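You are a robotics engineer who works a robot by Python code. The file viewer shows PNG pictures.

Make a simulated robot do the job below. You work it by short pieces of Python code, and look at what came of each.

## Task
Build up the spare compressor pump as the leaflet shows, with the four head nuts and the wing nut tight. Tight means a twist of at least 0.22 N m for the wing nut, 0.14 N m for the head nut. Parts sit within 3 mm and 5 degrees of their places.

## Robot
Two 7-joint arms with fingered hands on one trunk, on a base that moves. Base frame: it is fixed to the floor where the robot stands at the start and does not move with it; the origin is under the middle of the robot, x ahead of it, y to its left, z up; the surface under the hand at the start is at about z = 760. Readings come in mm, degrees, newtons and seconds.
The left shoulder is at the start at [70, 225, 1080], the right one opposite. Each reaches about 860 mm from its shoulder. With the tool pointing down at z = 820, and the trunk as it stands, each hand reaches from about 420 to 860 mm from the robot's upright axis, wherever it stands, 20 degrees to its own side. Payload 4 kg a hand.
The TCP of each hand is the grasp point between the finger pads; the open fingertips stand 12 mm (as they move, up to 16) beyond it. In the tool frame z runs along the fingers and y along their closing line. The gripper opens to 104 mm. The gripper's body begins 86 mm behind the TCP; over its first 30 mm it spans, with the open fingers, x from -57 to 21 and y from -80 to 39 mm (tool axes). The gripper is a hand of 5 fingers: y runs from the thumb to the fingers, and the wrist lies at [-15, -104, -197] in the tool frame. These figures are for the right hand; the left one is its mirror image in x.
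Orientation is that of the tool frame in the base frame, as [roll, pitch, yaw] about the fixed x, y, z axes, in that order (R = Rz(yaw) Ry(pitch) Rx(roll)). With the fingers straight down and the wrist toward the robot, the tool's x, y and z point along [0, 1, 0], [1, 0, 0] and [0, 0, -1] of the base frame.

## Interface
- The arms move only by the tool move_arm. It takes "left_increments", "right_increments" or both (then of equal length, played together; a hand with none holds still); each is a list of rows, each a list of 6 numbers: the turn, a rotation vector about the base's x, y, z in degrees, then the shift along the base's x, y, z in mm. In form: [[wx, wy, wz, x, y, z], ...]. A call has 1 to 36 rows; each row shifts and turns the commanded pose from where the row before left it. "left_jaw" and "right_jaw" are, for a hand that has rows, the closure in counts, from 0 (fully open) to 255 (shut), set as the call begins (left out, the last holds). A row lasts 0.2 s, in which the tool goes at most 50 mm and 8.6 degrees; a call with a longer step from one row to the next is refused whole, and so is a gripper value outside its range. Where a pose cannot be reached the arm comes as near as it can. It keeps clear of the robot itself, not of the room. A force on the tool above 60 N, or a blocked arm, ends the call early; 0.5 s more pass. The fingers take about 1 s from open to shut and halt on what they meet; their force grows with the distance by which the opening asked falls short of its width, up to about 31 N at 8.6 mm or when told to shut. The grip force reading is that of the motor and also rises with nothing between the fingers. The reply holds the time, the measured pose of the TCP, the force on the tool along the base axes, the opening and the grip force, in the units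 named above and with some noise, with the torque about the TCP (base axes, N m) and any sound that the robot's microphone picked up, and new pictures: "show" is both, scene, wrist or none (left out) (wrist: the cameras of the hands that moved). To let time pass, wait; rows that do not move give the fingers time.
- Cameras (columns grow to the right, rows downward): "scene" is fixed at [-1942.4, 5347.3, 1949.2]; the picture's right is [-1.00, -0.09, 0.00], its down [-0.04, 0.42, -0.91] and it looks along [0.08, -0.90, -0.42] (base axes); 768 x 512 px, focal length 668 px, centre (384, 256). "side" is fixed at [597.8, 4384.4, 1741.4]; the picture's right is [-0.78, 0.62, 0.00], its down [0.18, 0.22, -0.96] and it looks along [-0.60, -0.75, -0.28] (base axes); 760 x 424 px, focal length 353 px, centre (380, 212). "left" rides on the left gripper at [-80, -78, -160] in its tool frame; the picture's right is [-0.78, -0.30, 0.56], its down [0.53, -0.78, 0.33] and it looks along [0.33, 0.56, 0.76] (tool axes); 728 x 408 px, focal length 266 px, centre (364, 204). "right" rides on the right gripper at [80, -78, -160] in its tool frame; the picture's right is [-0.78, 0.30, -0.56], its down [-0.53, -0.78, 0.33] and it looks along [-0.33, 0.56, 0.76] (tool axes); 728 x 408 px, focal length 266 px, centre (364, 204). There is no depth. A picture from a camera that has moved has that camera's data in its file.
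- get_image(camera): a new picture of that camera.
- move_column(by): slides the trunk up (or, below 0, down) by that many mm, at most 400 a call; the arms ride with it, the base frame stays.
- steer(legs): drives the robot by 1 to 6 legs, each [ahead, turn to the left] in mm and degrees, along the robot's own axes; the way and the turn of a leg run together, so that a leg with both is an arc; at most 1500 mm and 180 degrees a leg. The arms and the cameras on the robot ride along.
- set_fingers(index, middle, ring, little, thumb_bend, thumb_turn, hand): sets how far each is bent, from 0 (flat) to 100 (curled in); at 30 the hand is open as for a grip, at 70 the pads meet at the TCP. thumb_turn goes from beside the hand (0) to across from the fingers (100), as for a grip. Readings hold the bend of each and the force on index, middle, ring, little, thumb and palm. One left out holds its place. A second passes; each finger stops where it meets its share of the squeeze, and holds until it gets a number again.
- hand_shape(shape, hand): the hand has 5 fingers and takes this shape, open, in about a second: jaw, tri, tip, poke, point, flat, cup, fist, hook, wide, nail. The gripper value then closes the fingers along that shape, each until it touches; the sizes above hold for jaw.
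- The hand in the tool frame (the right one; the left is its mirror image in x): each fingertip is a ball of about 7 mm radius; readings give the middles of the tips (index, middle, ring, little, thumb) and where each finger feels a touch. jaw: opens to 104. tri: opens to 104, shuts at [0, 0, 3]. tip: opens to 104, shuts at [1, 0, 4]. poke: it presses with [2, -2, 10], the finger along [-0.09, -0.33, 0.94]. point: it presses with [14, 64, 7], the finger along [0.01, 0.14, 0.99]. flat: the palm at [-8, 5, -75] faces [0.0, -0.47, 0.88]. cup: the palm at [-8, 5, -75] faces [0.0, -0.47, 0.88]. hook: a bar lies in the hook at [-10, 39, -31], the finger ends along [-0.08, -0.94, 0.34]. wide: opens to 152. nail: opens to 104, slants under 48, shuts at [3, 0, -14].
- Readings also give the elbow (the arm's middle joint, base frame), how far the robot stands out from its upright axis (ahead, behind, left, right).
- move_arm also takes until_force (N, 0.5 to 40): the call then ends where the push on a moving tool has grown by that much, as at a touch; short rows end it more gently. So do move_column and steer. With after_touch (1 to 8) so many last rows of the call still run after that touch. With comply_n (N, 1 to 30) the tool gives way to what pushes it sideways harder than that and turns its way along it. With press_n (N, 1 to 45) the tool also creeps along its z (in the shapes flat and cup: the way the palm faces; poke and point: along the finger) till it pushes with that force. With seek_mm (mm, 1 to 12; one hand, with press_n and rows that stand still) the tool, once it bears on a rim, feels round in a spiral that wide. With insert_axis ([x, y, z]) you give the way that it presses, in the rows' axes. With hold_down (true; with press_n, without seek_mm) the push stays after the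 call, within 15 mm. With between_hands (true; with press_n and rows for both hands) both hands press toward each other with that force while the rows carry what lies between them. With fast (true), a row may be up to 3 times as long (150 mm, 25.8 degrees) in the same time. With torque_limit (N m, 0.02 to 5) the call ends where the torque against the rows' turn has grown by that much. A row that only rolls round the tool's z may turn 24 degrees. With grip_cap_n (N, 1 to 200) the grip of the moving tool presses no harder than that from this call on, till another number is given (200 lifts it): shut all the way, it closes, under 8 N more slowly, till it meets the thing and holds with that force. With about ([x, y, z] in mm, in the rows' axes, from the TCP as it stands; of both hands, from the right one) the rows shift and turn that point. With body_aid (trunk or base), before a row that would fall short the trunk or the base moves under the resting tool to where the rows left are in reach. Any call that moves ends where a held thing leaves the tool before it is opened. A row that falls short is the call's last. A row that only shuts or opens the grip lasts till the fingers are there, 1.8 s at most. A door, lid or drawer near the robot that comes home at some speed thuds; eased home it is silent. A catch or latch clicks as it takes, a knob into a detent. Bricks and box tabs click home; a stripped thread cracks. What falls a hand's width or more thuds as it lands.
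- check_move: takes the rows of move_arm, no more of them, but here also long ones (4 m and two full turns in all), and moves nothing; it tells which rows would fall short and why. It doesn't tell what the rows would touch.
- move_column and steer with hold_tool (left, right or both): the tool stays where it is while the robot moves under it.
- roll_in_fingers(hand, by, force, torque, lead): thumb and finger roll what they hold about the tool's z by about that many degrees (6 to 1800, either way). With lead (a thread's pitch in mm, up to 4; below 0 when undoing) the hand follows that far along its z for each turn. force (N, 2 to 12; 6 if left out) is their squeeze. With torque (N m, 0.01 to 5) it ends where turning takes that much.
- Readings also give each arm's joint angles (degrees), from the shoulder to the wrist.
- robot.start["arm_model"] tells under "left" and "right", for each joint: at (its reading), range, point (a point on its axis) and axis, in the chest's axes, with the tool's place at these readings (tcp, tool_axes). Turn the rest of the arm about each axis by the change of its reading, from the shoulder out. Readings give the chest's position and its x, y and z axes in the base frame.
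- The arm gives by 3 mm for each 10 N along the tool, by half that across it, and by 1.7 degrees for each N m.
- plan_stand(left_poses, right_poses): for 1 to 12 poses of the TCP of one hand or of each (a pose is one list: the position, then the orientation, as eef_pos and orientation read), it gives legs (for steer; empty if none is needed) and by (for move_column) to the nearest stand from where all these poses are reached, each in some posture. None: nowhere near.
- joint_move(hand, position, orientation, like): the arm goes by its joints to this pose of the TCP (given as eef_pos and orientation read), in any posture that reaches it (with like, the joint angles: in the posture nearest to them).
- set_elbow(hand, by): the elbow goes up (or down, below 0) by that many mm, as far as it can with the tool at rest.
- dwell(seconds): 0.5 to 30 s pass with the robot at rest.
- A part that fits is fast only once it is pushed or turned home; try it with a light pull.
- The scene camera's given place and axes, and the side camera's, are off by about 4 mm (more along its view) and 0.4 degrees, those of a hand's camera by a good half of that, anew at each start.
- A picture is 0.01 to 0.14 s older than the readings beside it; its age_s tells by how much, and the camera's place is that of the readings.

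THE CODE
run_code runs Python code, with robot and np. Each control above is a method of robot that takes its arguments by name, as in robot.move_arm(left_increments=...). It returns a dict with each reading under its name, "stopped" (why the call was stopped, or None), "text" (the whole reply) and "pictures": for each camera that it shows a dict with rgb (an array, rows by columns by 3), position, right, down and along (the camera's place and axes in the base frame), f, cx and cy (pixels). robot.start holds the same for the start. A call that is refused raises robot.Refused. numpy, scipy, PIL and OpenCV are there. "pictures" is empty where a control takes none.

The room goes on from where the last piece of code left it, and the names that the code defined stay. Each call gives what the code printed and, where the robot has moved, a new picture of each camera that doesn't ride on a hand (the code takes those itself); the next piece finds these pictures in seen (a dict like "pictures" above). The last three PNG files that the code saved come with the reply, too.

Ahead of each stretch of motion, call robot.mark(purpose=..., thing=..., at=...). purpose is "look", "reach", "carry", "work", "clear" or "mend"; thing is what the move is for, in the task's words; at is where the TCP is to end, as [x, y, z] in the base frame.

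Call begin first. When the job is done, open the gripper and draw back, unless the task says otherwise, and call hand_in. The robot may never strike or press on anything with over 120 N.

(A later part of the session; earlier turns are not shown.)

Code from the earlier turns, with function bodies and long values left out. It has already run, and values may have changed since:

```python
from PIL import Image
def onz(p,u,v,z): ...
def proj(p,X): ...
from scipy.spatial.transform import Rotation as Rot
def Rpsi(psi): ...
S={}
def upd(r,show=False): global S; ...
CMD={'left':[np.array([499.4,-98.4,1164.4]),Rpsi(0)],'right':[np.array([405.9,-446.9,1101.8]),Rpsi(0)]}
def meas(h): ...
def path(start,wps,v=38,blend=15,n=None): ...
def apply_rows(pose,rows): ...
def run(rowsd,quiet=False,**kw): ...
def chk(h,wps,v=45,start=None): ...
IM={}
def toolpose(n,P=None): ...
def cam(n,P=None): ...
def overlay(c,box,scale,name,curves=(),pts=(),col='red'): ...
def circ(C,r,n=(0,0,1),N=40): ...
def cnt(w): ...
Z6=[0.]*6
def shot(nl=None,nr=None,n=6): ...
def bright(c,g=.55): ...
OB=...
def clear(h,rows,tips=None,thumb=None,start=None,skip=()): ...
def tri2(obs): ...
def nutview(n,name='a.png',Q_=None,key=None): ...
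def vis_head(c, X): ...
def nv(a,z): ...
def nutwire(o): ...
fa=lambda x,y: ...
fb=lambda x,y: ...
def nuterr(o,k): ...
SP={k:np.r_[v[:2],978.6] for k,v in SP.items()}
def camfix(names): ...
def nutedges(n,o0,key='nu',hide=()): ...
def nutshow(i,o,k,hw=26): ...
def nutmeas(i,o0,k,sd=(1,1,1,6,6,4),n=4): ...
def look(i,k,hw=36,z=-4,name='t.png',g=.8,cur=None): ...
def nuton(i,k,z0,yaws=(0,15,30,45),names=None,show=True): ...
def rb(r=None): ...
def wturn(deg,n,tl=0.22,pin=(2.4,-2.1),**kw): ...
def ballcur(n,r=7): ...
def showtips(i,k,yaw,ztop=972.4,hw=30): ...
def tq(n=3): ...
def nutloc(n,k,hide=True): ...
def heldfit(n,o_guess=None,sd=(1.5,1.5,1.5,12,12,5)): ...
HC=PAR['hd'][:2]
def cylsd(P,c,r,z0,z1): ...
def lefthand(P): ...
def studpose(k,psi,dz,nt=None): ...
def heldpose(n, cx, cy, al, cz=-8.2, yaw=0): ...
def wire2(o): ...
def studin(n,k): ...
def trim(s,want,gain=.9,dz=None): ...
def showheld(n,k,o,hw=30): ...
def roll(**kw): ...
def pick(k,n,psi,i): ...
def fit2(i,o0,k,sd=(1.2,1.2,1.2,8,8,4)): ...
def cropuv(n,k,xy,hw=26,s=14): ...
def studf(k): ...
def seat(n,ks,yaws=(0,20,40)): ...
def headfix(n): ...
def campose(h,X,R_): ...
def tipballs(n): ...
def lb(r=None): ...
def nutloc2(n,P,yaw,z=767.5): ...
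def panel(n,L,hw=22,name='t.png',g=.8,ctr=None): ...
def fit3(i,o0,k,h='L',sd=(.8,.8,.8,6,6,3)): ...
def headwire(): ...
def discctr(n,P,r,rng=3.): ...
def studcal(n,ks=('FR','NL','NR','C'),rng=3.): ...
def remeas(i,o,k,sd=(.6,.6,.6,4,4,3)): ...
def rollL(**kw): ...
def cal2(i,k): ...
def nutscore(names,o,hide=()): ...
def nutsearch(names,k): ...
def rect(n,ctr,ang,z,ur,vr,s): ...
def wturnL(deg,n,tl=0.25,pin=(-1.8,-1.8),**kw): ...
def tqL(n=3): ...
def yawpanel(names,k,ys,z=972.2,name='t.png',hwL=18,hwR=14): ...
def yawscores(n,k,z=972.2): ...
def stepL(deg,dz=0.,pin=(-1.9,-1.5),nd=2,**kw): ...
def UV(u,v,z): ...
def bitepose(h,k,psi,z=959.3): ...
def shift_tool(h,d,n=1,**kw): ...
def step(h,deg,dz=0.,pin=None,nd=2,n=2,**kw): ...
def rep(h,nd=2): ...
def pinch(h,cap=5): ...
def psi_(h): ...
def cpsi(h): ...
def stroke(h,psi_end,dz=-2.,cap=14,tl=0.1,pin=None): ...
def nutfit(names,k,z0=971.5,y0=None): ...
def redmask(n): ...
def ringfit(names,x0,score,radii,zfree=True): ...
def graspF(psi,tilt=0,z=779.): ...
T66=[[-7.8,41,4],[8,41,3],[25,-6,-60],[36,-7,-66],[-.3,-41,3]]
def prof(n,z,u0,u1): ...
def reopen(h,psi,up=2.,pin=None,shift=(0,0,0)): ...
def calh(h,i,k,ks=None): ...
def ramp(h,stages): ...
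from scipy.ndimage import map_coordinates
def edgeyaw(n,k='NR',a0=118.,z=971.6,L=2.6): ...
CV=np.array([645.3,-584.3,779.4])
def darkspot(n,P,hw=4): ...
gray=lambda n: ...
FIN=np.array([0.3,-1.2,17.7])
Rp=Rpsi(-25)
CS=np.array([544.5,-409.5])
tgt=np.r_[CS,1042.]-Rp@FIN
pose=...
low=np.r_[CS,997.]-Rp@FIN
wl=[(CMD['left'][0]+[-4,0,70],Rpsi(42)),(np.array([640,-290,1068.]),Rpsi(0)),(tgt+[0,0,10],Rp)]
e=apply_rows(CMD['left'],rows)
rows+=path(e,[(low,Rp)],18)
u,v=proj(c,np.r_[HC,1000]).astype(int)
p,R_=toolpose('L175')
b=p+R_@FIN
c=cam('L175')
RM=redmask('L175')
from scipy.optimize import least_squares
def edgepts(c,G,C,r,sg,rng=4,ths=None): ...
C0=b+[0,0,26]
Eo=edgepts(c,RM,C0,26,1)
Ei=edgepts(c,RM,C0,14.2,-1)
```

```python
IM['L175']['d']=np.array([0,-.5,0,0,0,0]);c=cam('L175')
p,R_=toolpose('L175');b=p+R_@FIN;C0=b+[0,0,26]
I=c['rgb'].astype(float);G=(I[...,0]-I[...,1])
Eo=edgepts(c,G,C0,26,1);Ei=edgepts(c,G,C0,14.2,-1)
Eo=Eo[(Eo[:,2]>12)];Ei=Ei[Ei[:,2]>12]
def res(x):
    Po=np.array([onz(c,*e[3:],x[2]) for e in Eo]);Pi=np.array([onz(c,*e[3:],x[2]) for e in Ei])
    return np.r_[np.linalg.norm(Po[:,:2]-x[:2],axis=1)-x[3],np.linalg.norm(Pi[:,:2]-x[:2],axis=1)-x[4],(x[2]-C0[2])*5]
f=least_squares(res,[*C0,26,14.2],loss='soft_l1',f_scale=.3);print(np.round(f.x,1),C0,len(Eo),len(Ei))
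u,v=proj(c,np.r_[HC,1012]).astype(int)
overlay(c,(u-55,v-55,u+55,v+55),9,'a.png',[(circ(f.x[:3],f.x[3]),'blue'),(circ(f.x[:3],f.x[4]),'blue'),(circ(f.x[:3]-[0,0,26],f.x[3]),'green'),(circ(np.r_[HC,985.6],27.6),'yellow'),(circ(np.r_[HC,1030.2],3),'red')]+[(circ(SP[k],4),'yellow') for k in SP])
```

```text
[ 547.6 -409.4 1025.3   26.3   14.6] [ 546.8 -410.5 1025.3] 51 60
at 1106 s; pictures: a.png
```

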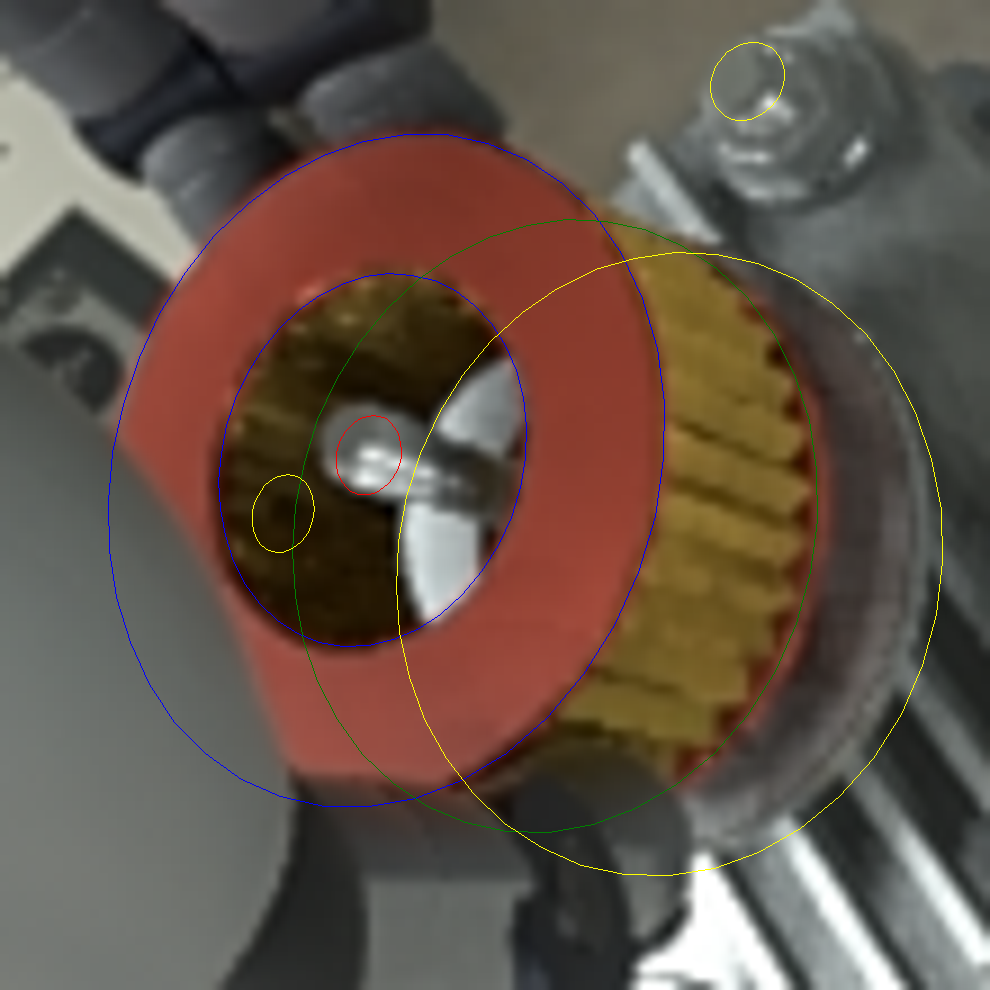

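```python
uv=np.array([u-55+352/9,v-55+441/9]);Ps=onz(c,*uv,1030.2);print('stud',Ps)
Gy=I.mean(2);Ed=edgepts(c,Gy,np.r_[HC,985.6],27,1,3,np.radians(np.arange(190,290,5)));print(np.round(Ed[:,:3],1).tolist())
Eb=edgepts(c,G,f.x[:3]-[0,0,26],27,1,2.5,np.radians(np.arange(190,290,6)));print(np.round(Eb[:,:3],1).tolist())
print('filter-stud',f.x[:2]-Ps[:2], 'meas',S['left_eef_pos'],'cmd',CMD['left'][0])
```

```text
stud [ 546.1 -410.7 1030.2]
[[190.0, 26.1, 51.7], [195.0, 28.1, 25.6], [200.0, 26.2, 31.6], [205.0, 26.4, 39.2], [210.0, 26.5, 47.8], [215.0, 26.2, 19.9], [220.0, 26.7, 23.6], [225.0, 26.6, 30.0], [230.0, 26.8, 37.6], [235.0, 26.9, 28.6], [240.0, 27.1, 26.1], [245.0, 27.3, 26.1], [250.0, 27.2, 15.8], [255.0, 27.3, 18.0], [260.0, 27.8, 29.1], [265.0, 26.0, 6.8], [270.0, 28.1, 8.4], [275.0, 25.8, 7.1], [280.0, 25.2, 4.8], [285.0, 25.0, 12.6]]
[[190.0, 27.6, 20.9], [196.0, 27.6, 18.5], [202.0, 27.5, 15.6], [208.0, 27.3, 17.6], [214.0, 27.6, 19.5], [220.0, 27.5, 19.8], [226.0, 27.4, 18.5], [232.0, 27.5, 17.3], [238.0, 27.4, 16.4], [244.0, 27.4, 12.2], [250.0, 27.5, 12.4], [256.0, 27.3, 15.8], [262.0, 27.2, 12.2], [268.0, 26.8, 9.4], [274.0, 27.1, 12.8], [280.0, 26.5, 12.0], [286.0, 26.5, 10.7]]
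filter-stud [1.5 1.3] meas [546.8, -410.0, 1016.0] cmd [ 545.5 -410.3 1014.7]
at 1106 s; pictures: none, as the robot has not moved
```

```python
rows=[[0,0,0,-0.6,-0.6,-2.5],[0,0,0,-0.4,-0.4,-2.5]]+[[0,0,0,0,0,-2]]*2+[[0,0,0,0,0,-1.2]]*5
r=run({'left':rows},until_force=2.5)
print(S['left_finger forces'],S.get('left_touch'),S['left_contact_force'])
shot(nl='L176',n=8)
c=cam('L176');u,v=proj(c,np.r_[HC,1000]).astype(int)
overlay(c,(u-80,v-80,u+80,v+80),6,'a.png',[])
```

```text
STOPPED: stopped in row 9 (left hand): the force on the tool changed by as much as was asked; the commanded pose now lies on the row's line, as far along as the tool got
left t 1108.6 pos [545.4, -410.6, 1004.8] cmd [ 545.4 -410.6 1004.8] rpy [-179.9, 0.1, 64.9] F [0.9, 0.4, 1.3] T [-0.02, -0.02, -0.01] 
  w 45.0 gf 7.9 [4.3, 4.5, 0.1, 0.1, 7.9, 0.1] q [102.5, -3.7, -90.6, 59.5, -112.8, 81.5, -110.2] el [455.4, -44.0, 1168.4] chest z 1100.2
  >> left_touch: [[-8.2, 23.4, 3.4], [6.7, 24.0, 3.9], -, -, [-2.0, -27.5, 2.9]] | left joints allow a turn about the tool's z of: [50.0, -30.0] | stopped in row 9 (left hand): the force on the tool changed by as much as was asked; the commanded pose now lies on the row's line, as far along as the tool got
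[4.3, 4.5, 0.1, 0.1, 7.9, 0.1] [[-8.2, 23.4, 3.4], [6.7, 24.0, 3.9], None, None, [-2.0, -27.5, 2.9]] [0.9, 0.4, 1.3]
at 1109 s; pictures: scene, side, a.png
```

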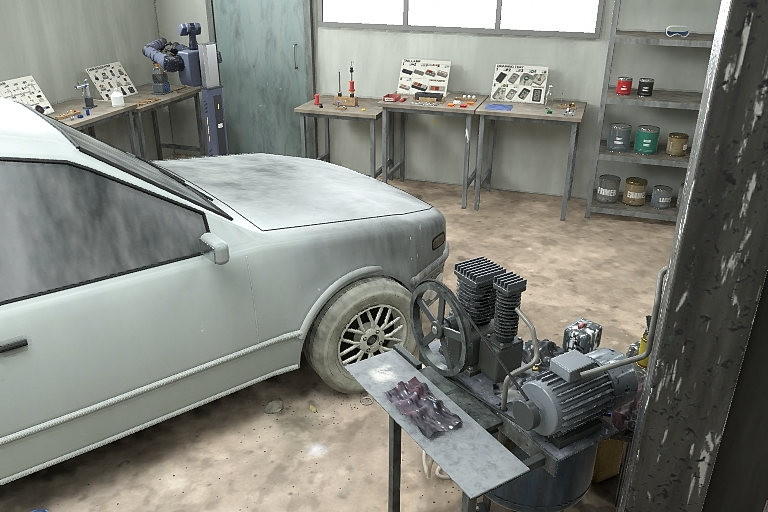

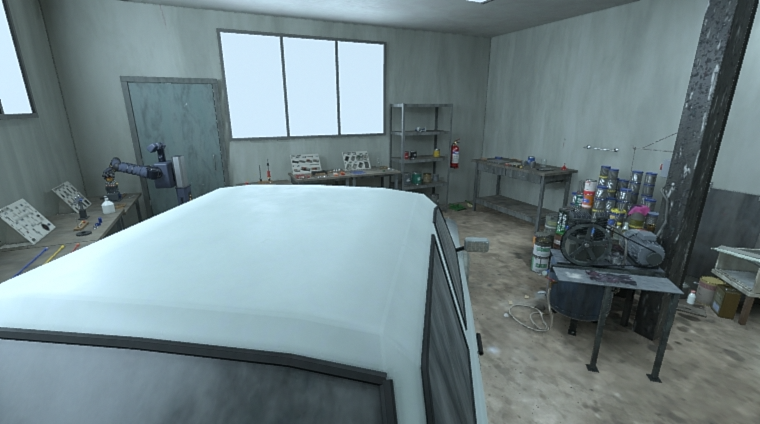

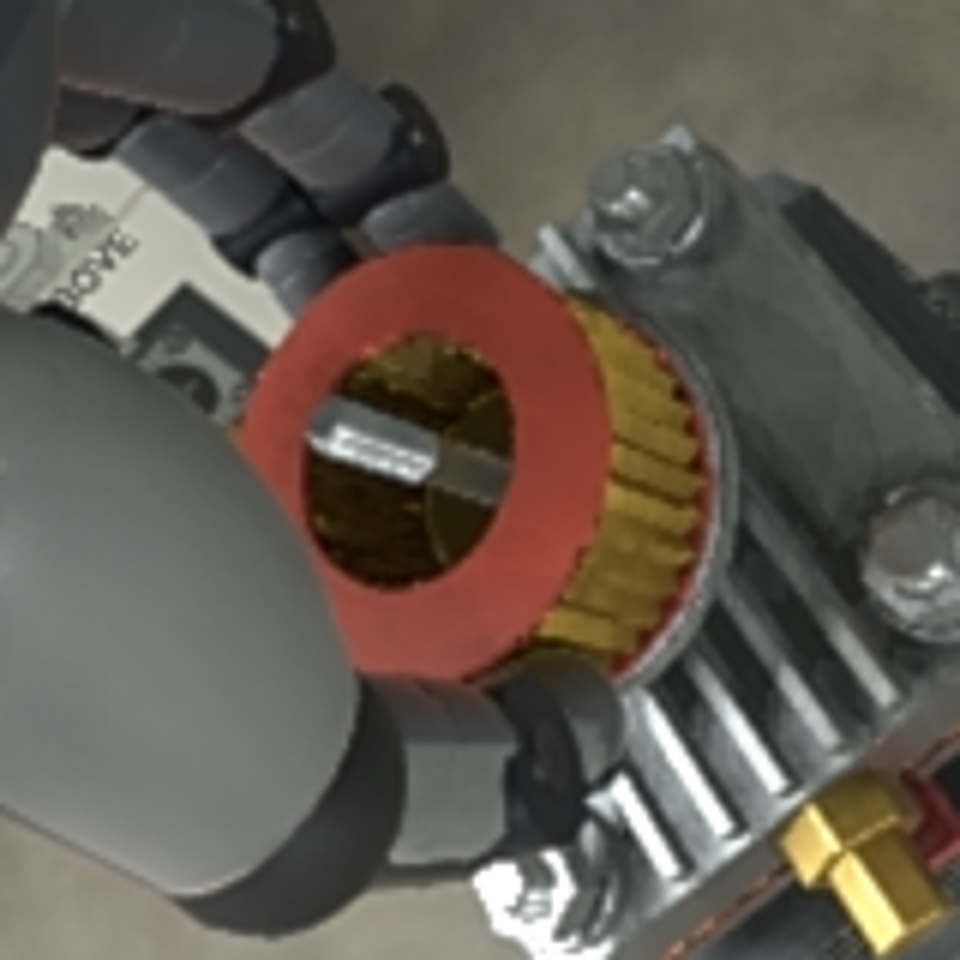

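```python
robot.mark(purpose='work',thing='filter element',at=[545.0,-410.8,1003.3])
r=run({'left':[[0,0,0,0,0,-1.2],[0,0,0,0,0,-1.0],Z6,Z6]})
print(S['left_finger forces'],S.get('left_touch'),S.get('left_mean force'))
shot(nl='L177',n=8)
def filtfit(n,zc=None):
    c=cam(n);I=c['rgb'].astype(float);G=I[...,0]-I[...,1];C0=np.r_[HC,1011.8]
    for it in range(2):
        Eo=edgepts(c,G,C0,26.3,1,3);Ei=edgepts(c,G,C0,14.6,-1,3);Eo=Eo[Eo[:,2]>12];Ei=Ei[Ei[:,2]>12]
        def res(x):
            Po=np.array([onz(c,*e[3:],x[2]) for e in Eo]);Pi=np.array([onz(c,*e[3:],x[2]) for e in Ei])
            return np.r_[np.linalg.norm(Po[:,:2]-x[:2],axis=1)-x[3],np.linalg.norm(Pi[:,:2]-x[:2],axis=1)-x[4],(x[2]-(zc or 1011.8))*5]
        f=least_squares(res,[*C0,26.3,14.6],loss='soft_l1',f_scale=.3);C0=f.x[:3]
    print(n,np.round(f.x,1),len(Eo),len(Ei));return f.x
IM['L177']['d']=np.array([-1.6,-.5,0,0,0,0]);x=filtfit('L177')
c=cam('L177');u,v=proj(c,np.r_[HC,1000]).astype(int)
overlay(c,(u-70,v-70,u+70,v+70),7,'a.png',[(circ(x[:3],x[3]),'blue'),(circ(x[:3],x[4]),'blue'),(circ(np.r_[HC,985.6],27),'green'),(circ(np.r_[HC,1030.2],3),'red')]+[(circ(SP[k],4),'yellow') for k in SP])
```

```text
left t 1109.5 pos [545.5, -410.7, 1004.4] cmd [ 545.4 -410.6 1002.6] rpy [180.0, 0.1, 65.0] F [0.1, 0.6, 3.6] T [0.0, -0.04, 0.01] 
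  w 45.1 gf 8.1 [4.3, 4.5, 0.1, 0.0, 8.3, 0.0] q [102.5, -3.7, -90.7, 59.5, -112.9, 81.4, -110.2] el [455.4, -44.0, 1168.4] chest z 1100.2
  >> left_mean force: [0.22, -0.11, 3.88] | left_touch: [[-8.1, 24.0, 4.1], [7.0, 24.7, 4.0], -, -, [-0.8, -26.5, 3.8]] | right_mean force: [0.14, -0.26, 0.15] | left joints allow a turn about the tool's z of: [50.0, -30.0]
[4.3, 4.5, 0.1, 0.0, 8.3, 0.0] [[-8.1, 24.0, 4.1], [7.0, 24.7, 4.0], None, None, [-0.8, -26.5, 3.8]] [0.22, -0.11, 3.88]
L177 [ 545.2 -410.1 1011.8   26.7   14.8] 48 58
at 1110 s; pictures: scene, side, a.png
```

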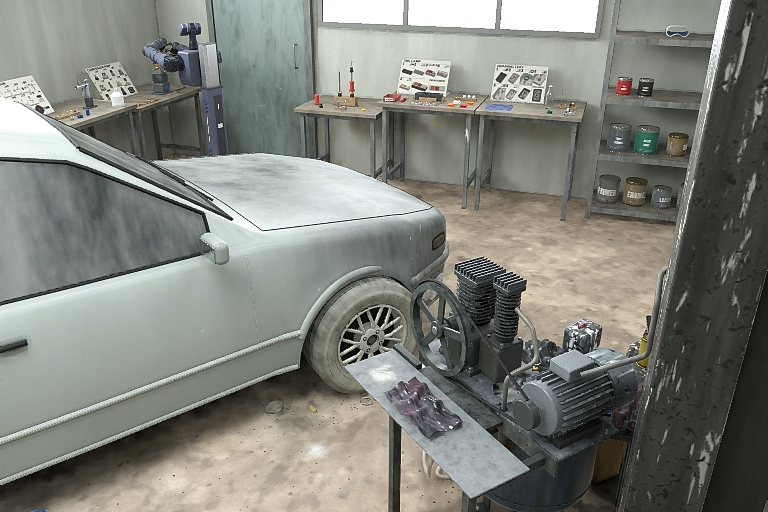

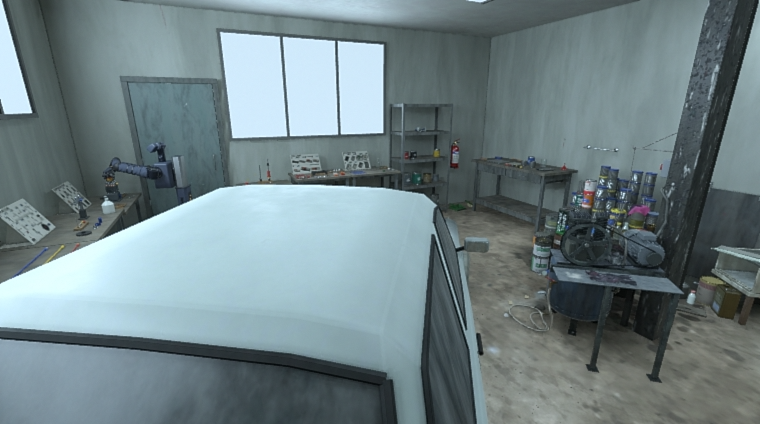

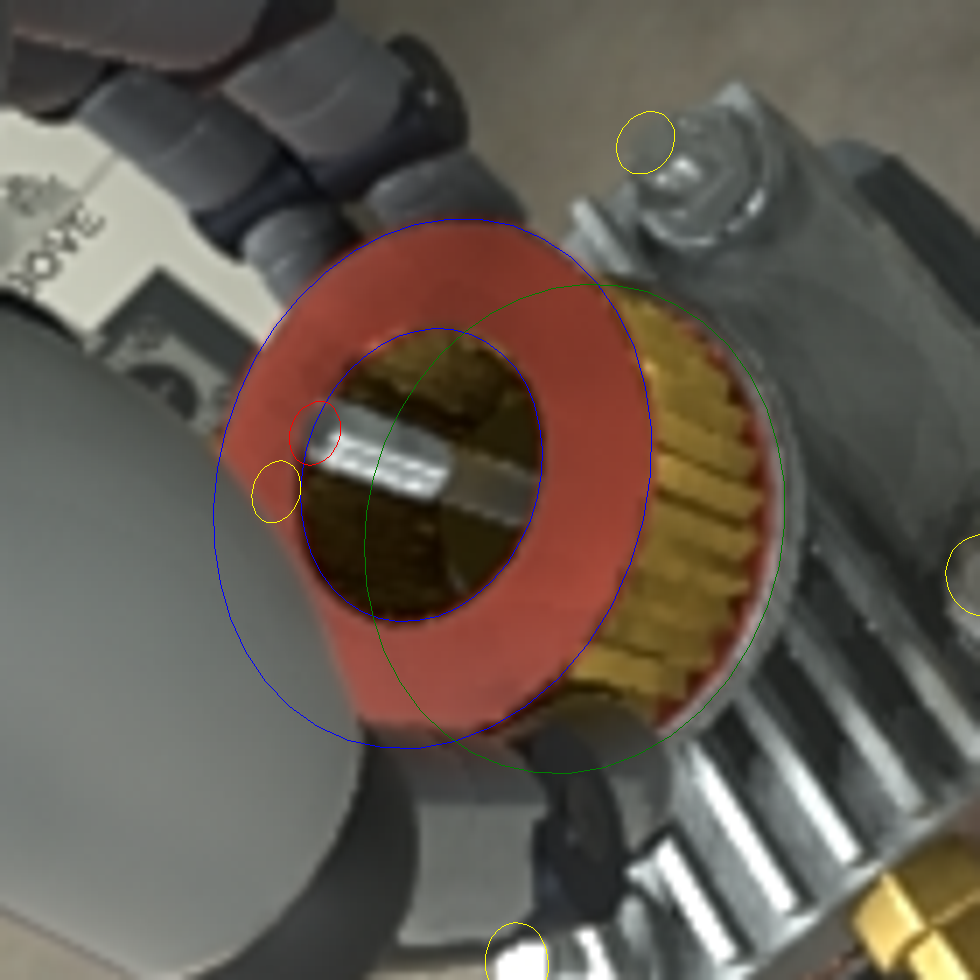

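```python
pc,Rc=IM['L110']['cmd'];print(pc,np.round(Rot.from_matrix(Rc).as_euler('xyz',degrees=True),1))
Image.fromarray(bright(cam('L110'),.8)['rgb']).resize((1456,816),Image.BICUBIC).save('a.png')
def P6(p,R_): return [float(x) for x in np.r_[p,Rot.from_matrix(R_).as_euler('xyz',degrees=True)]]
rp=[P6([645.3,-584.4,772],Rpsi(-35)),P6([544.5,-409.5,1060],Rpsi(-35)),P6([438,-682,785],Rpsi(-10)),P6([544.5,-409.5,1040],Rpsi(-80)),P6([544.5,-409.5,1040],Rpsi(40))]
print(robot.plan_stand(right_poses=rp,left_poses=[P6(pc,Rc)]))
print(robot.plan_stand(right_poses=rp[:3]))
print(list(OB))
```

```text
[ 611.2 -263.8  897. ] [-168.   45.   66.]
{'stopped': None, 'text': 'legs: [[0.0, 26.6], [167.7, 0.0], [0.0, -26.6]]\nby: 0.0', 'legs': [[0.0, 26.6], [167.7, 0.0], [0.0, -26.6]], 'by': 0.0, 'pictures': {}}
{'stopped': None, 'text': 'legs: [[0.0, 26.6], [167.7, 0.0], [0.0, -26.6]]\nby: 0.0', 'legs': [[0.0, 26.6], [167.7, 0.0], [0.0, -26.6]], 'by': 0.0, 'pictures': {}}
['studs', 'crank', 'table', 'cyl', 'head', 'filter', 'rack', 'leaflet', 'cstud', 'disc', 'lefthand']
at 1110 s; pictures: scene, side, a.png
```

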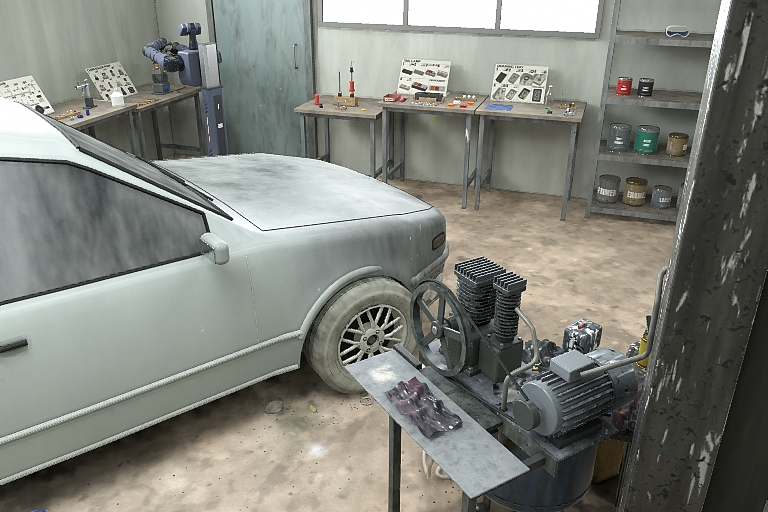

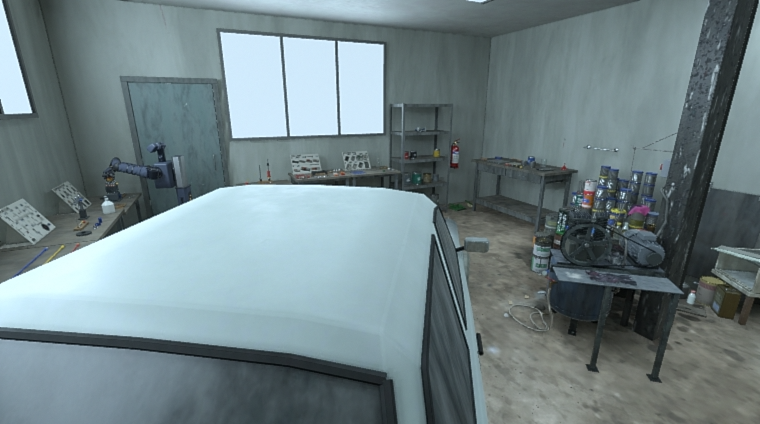

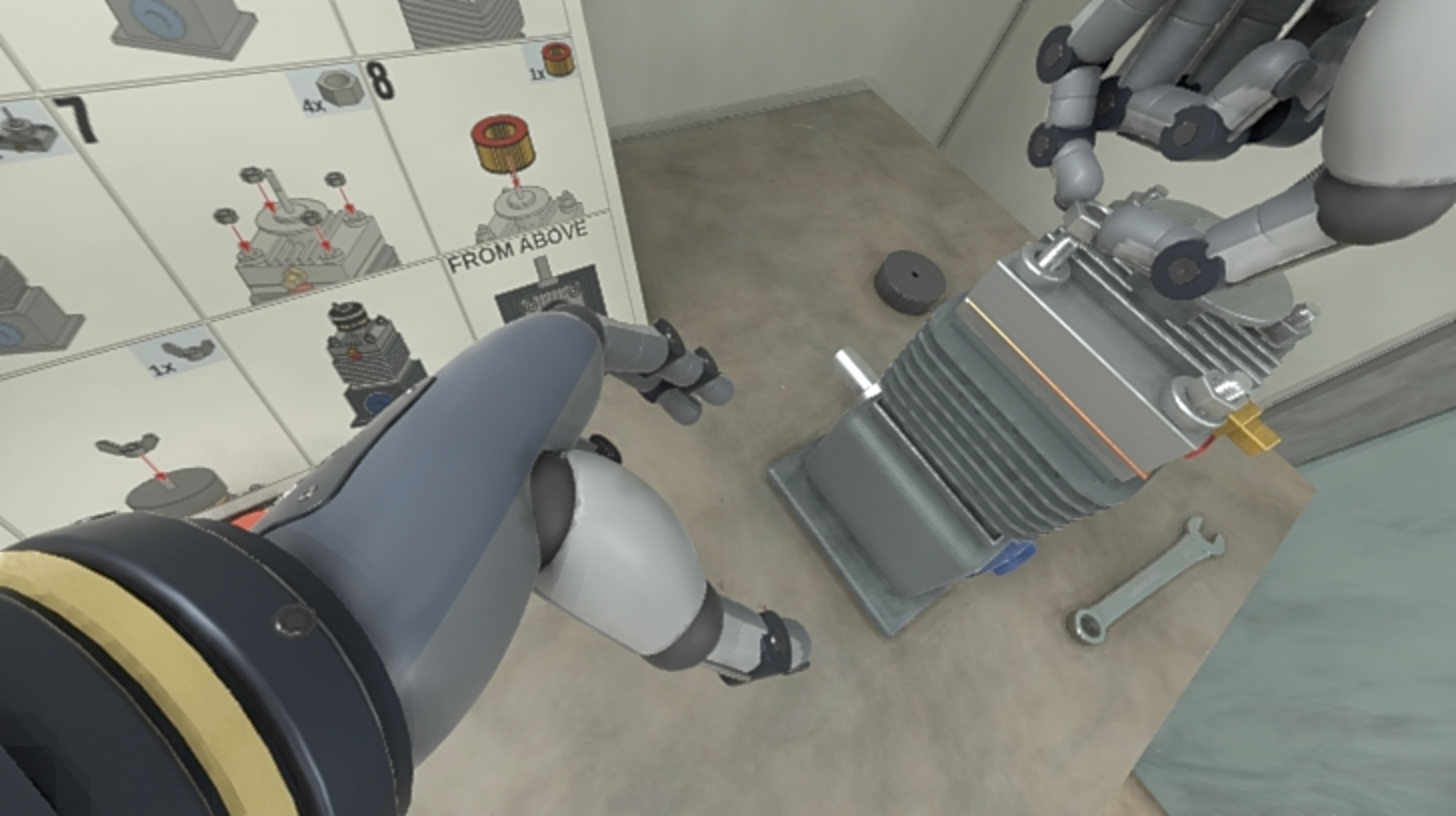

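```python
def cylob(C,r,z0,z1):
    def f(P):
        dr=np.linalg.norm(P[:,:2]-C,axis=1)-r;dz=np.maximum(z0-P[:,2],P[:,2]-z1)
        return np.where((dr>0)&(dz>0),np.hypot(dr,dz),np.maximum(dr,dz))
    return f
OB['filter']=cylob(CS,27,985,1012);OB.pop('lefthand',None)
DR=78*np.array([np.cos(np.radians(-30)),np.sin(np.radians(-30)),0])
PL=[pc+[0,5,18]-DR,Rc]
p0=CMD['left'][0]
wl=[(p0+[0,0,62],Rp),(np.array([535,-300,1050.]),Rot.from_matrix(Rp).as_matrix()@Rot.from_rotvec(Rot.from_matrix(Rp.T@Rc).as_rotvec()*.35).as_matrix()),tuple(PL)]
rowsL=[[0,0,0,0,0,1.5],Z6]+path([p0+[0,0,1.5],Rp],wl,36,30)
print(len(rowsL));clear('left',rowsL,tips=T66);print(robot.check_move(left_increments=rowsL)['text'].split('\n')[0])
clear('left',[[0,0,0,*(DR/4)]]*4,tips=T66,start=PL)
clear('right',[[0,0,0,*(DR/4)]]*4)
```

```text
13
left {'studs': (18, 0, [-8, 41, 4]), 'cyl': (59, 0, [0, -41, 3]), 'head': (8, 0, [0, -41, 3]), 'filter': (0, 1, [-1, -39, -8]), 'cstud': (14, 0, [-3, -33, -41]), 'disc': (8, 0, [0, -41, 3])}
every row is in reach
left {}
right {}
at 1110 s; pictures: scene, side
```

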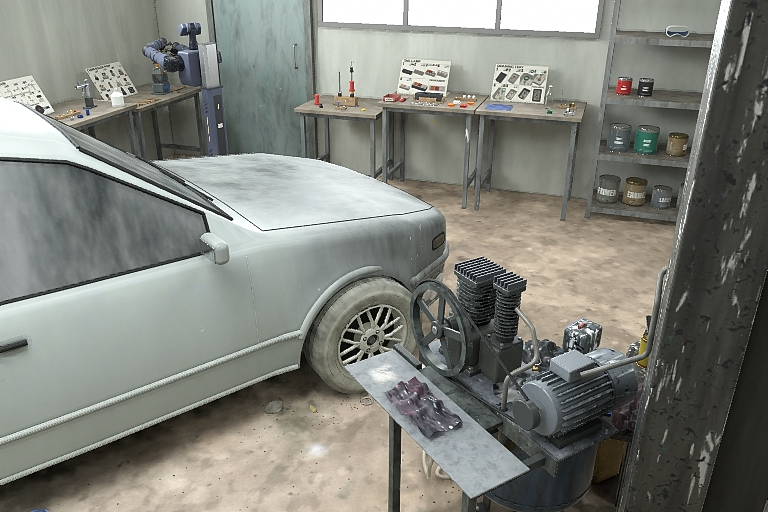

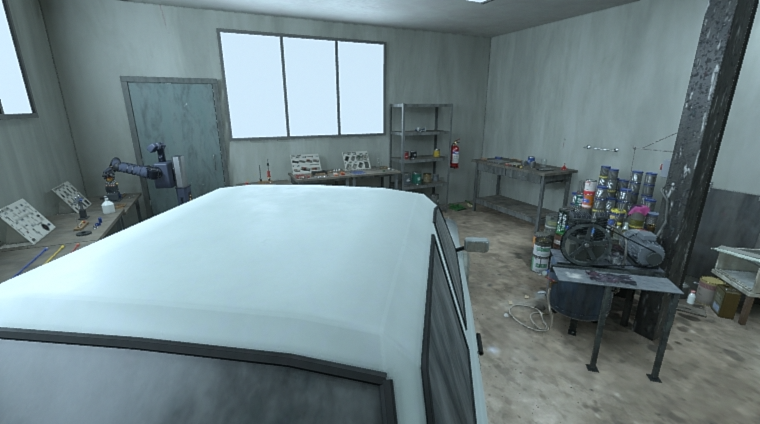

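```python
robot.mark(purpose='clear',thing='filter element',at=[float(x) for x in PL[0]])
run({'left':rowsL},left_jaw=cnt(72),grip_cap_n=200)
robot.mark(purpose='reach',thing='cover',at=[645.3,-584.4,773.])
r=upd(robot.steer(legs=[[78,0]]));print(r['robot x, y, heading'],r['chest position'],r['stands out'],r['left_eef_pos'],r['right_eef_pos'],r['right_orientation'])
for h in CMD: CMD[h]=meas(h)
shot(nl='L178',nr='R178',n=8)
Image.fromarray(bright(cam('L178'),.8)['rgb']).resize((1456,816),Image.BICUBIC).save('a.png')
Image.fromarray(bright(cam('R178'),.8)['rgb']).resize((1456,816),Image.BICUBIC).save('b.png')
```

```text
left t 1112.5 pos [544.7, -220.6, 914.2] cmd [ 543.7 -219.8  915. ] rpy [-167.7, 45.0, 66.4] F [0.8, 1.0, 0.1] T [0.04, 0.02, -0.02] 
  w 72.1 gf 0.0 [0.0, 0.0, 0.0, 0.0, 0.0, 0.0] q [74.0, 51.7, -77.5, 108.2, -104.6, 42.9, -106.0] el [510.0, 256.4, 1043.0] chest z 1100.2
  >> left joints allow a turn about the tool's z of: [30.0, -350.0]
[95.2, -47.0, -30.2] [92.8, -44.6, 1098.4] [822.0, 270.0, 544.0, 441.0] [609.1, -256.7, 914.1] [608.4, -681.6, 936.1] [-179.6, -0.1, 61.7]
at 1114 s; pictures: scene, side, a.png, b.png
```

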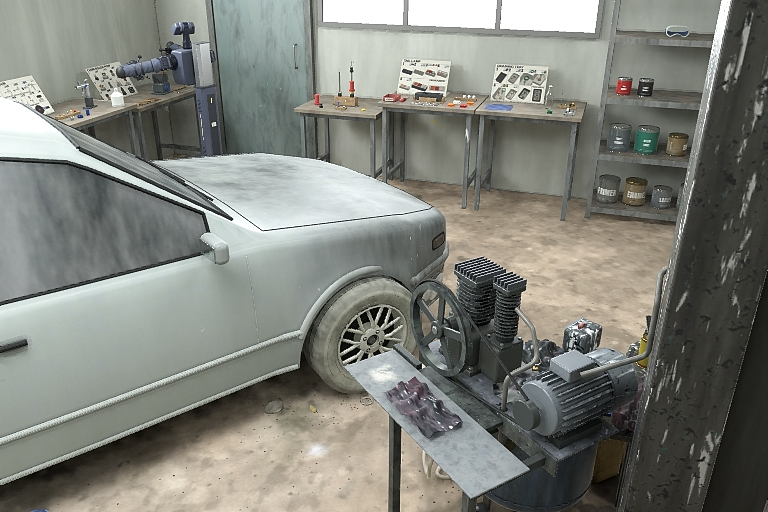

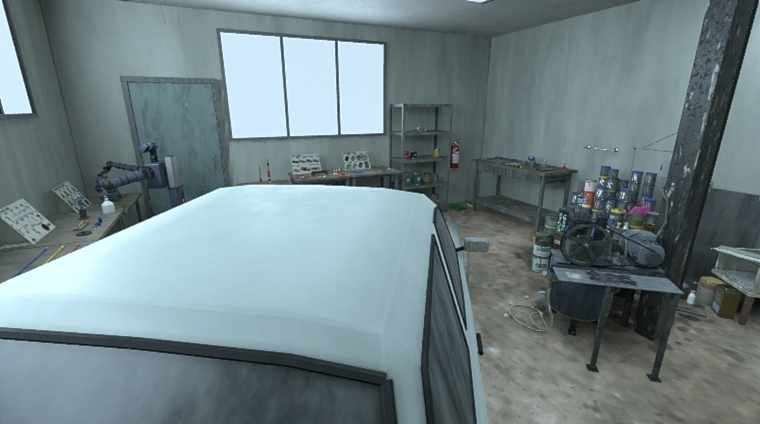

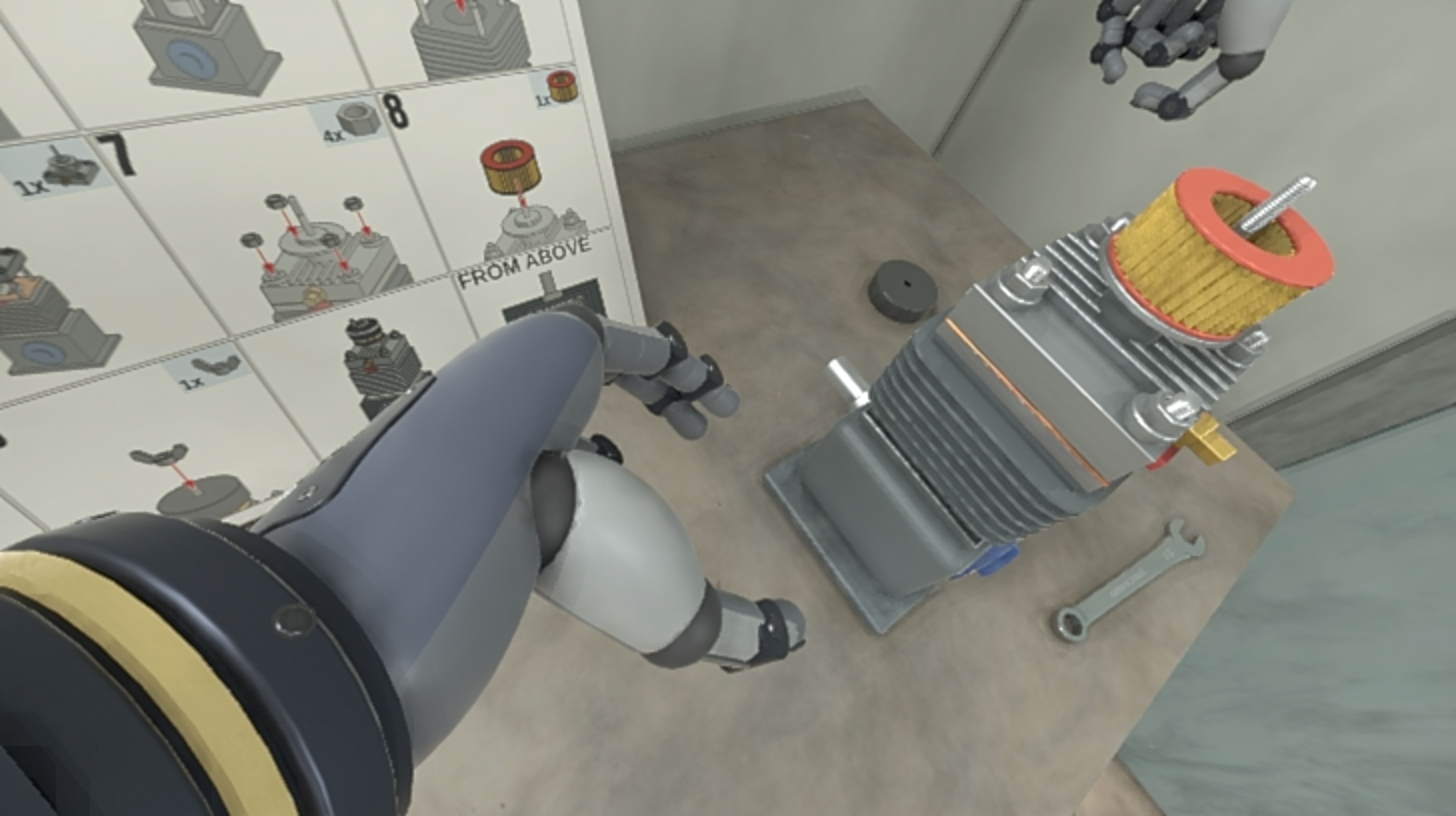

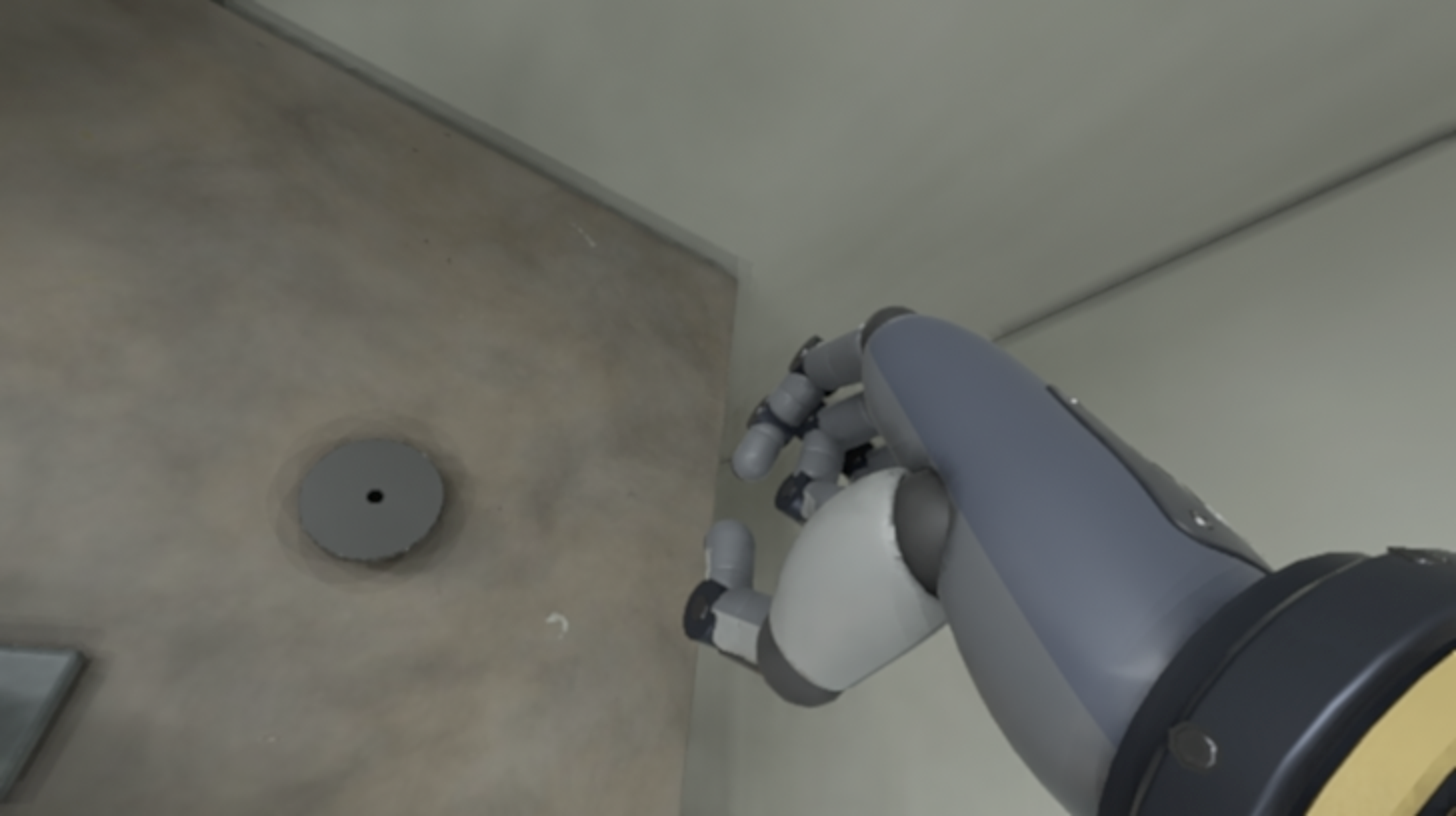

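```python
c=cam('R178');q,w=darkspot('R178',CV);print('cover',onz(c,*q,779.4))
c=cam('L178');q,w=darkspot('L178',CV,6);print('cover L',onz(c,*q,779.4))
T72R=[[8,44,3.5],[-9,44,4],[-25,-6,-60],[-36,-7,-66],[0.3,-44,3]]
OB['cover']=cylob(CV[:2],30,761,779.4)
for psi in (-10,-20,-30,-40,-50):
    g=[np.array([645.6,-583.9,775.]),Rpsi(psi)]
    print(psi,end=' ');clear('right',[Z6],tips=T72R,start=g,skip=('table','cover'))
    chk('right',[(g[0]+[0,0,60],g[1]),tuple(g)])
```

```text
cover [ 643.8 -582.   779.4]
cover L [ 643.6 -584.   779.4]
-10 right {'studs': (5, 0, [80, -78, -160]), 'crank': (44, 0, [80, -78, -160]), 'cyl': (-16, 0, [80, -78, -160]), 'head': (-6, 0, [80, -78, -160]), 'filter': (46, 0, [80, -78, -160]), 'leaflet': (-2, 0, [-9, 44, 4]), 'cstud': (65, 0, [80, -78, -160]), 'disc': (42, 0, [80, -78, -160])}
every row is in reach
right fingertips at the last pose, as now bent (base frame): [[662.0, -584.0, 787.0], [641.0, -593.0, 820.0], [636.0, -608.0, 828.0], [633.0, -620.0, 835.0], [632.0, -580.0, 788.0]]
-20 right {'studs': (5, 0, [80, -78, -160]), 'crank': (45, 0, [80, -78, -160]), 'cyl': (-16, 0, [80, -78, -160]), 'head': (-6, 0, [80, -78, -160]), 'filter': (46, 0, [80, -78, -160]), 'leaflet': (-2, 0, [8, 44, 4]), 'cstud': (66, 0, [80, -78, -160]), 'disc': (43, 0, [80, -78, -160])}
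every row is in reach
right fingertips at the last pose, as now bent (base frame): [[662.0, -587.0, 787.0], [640.0, -592.0, 820.0], [632.0, -606.0, 828.0], [627.0, -617.0, 835.0], [633.0, -577.0, 788.0]]
-30 right {'studs': (16, 0, [80, -78, -160]), 'crank': (50, 0, [80, -78, -160]), 'cyl': (0, 0, [80, -78, -160]), 'head': (8, 0, [80, -78, -160]), 'filter': (51, 0, [-15, -104, -197]), 'leaflet': (-2, 0, [8, 44, 4]), 'disc': (49, 0, [-15, -104, -197])}
every row is in reach
right fingertips at the last pose, as now bent (base frame): [[661.0, -589.0, 787.0], [639.0, -590.0, 820.0], [628.0, -603.0, 828.0], [622.0, -613.0, 835.0], [634.0, -575.0, 788.0]]
-40 right {'studs': (18, 0, [-15, -104, -197]), 'crank': (45, 0, [-15, -50, -130]), 'cyl': (15, 0, [-15, -104, -197]), 'head': (10, 0, [-15, -104, -197]), 'filter': (36, 0, [-15, -104, -197]), 'leaflet': (0, 0, [8, 44, 4]), 'cstud': (58, 0, [-15, -104, -197]), 'disc': (33, 0, [-15, -104, -197])}
every row is in reach
right fingertips at the last pose, as now bent (base frame): [[660.0, -592.0, 787.0], [638.0, -589.0, 820.0], [626.0, -599.0, 828.0], [617.0, -608.0, 835.0], [636.0, -573.0, 788.0]]
-50 right {'studs': (2, 0, [-15, -104, -197]), 'crank': (39, 0, [-15, -50, -130]), 'cyl': (2, 0, [-15, -104, -197]), 'head': (-6, 0, [-15, -104, -197]), 'filter': (23, 0, [-15, -104, -197]), 'leaflet': (2, 0, [8, 44, 4]), 'cstud': (45, 0, [-15, -104, -197]), 'disc': (21, 0, [-15, -104, -197])}
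every row is in reach
right fingertips at the last pose, as now bent (base frame): [[659.0, -594.0, 787.0], [637.0, -587.0, 820.0], [623.0, -595.0, 828.0], [613.0, -602.0, 835.0], [638.0, -571.0, 788.0]]
at 1114 s; pictures: scene, side
```

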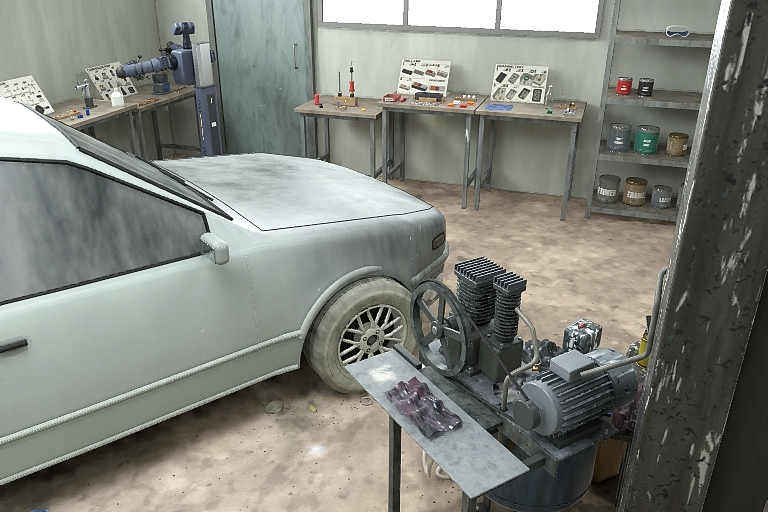

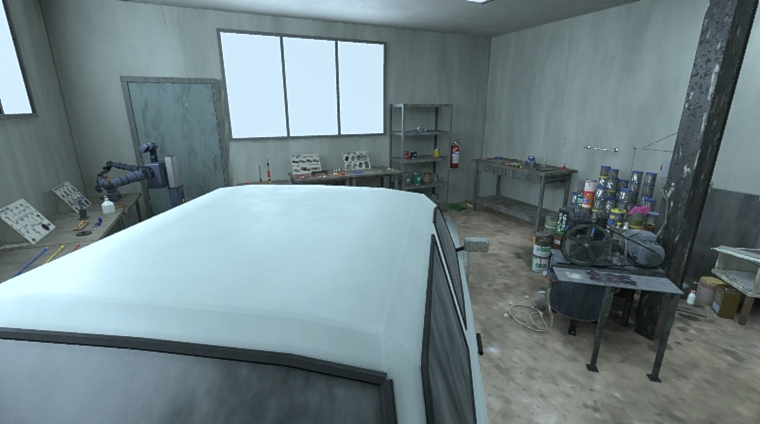

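```python
Ry=lambda a:Rot.from_euler('y',a,degrees=True).as_matrix()
OB['leaflet0']=OB.get('leaflet0',OB['leaflet'])
def leaf(P):
    v=P[:,0]*.2385+P[:,1]*.971;d=OB['leaflet0'](P);return np.where(v<-181,np.hypot(np.maximum(d,0),-181-v),d)
OB['leaflet']=leaf;SK=('leaflet0',)
RC=Rpsi(-35)@Ry(12);gC=np.array([644.8,-583.0,772.7])-RC@[-0.3,-1.2,3.7];print(gC)
wr=[(gC+[-6,-10,65],RC),(gC+[0,0,25],RC),(gC,RC)]
rowsR=path(CMD['right'],wr,30,25);print(len(rowsR));clear('right',rowsR,tips=T72R,skip=SK)
t=robot.check_move(right_increments=rowsR)['text'];print(t.split('\n')[0])
print(S['right_elbow'],S['right_joint angles'])
studcal('L178',ks=['FL','NL','C'],rng=3);x=filtfit('L178')
c=cam('L178');u,v=proj(c,np.r_[HC,1000]).astype(int)
overlay(c,(u-75,v-65,u+75,v+65),7,'a.png',[(circ(np.r_[HC,1011.7],26.7),'blue'),(circ(np.r_[HC,1011.7],14.6),'blue'),(circ(np.r_[HC,985.6],27),'green'),(circ(np.r_[HC,1030.2],3),'red')]+[(circ(SP[k],4),'yellow') for k in SP])
```

```text
[ 645.5 -584.1  776.4]
9
right {'studs': (26, 7, [80, -78, -160]), 'crank': (63, 8, [80, -78, -160]), 'table': (1, 8, [0, -44, 3]), 'cyl': (8, 8, [80, -78, -160]), 'head': (14, 8, [80, -78, -160]), 'filter': (52, 6, [80, -78, -160]), 'disc': (51, 7, [80, -78, -160]), 'cover': (2, 8, [1, -42, -8])}
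every row is in reach
[225.6, -545.0, 1055.6] [79.2, 27.9, -53.2, 48.7, 53.8, -70.5, 11.8]
FL [10.1  1.8  3. ] NL [0.8 2.  3. ] C [ 2.  -0.2  0.8] 
 L178 [ 2.1 -1.1  0.4 -0.1 -0.2 -0.1] res [-0.7 -0.5 -0.2 -0.2  1.9  1.9]
L178 [ 543.3 -414.2 1011.8   28.    14.1] 57 50
at 1114 s; pictures: scene, side, a.png
```

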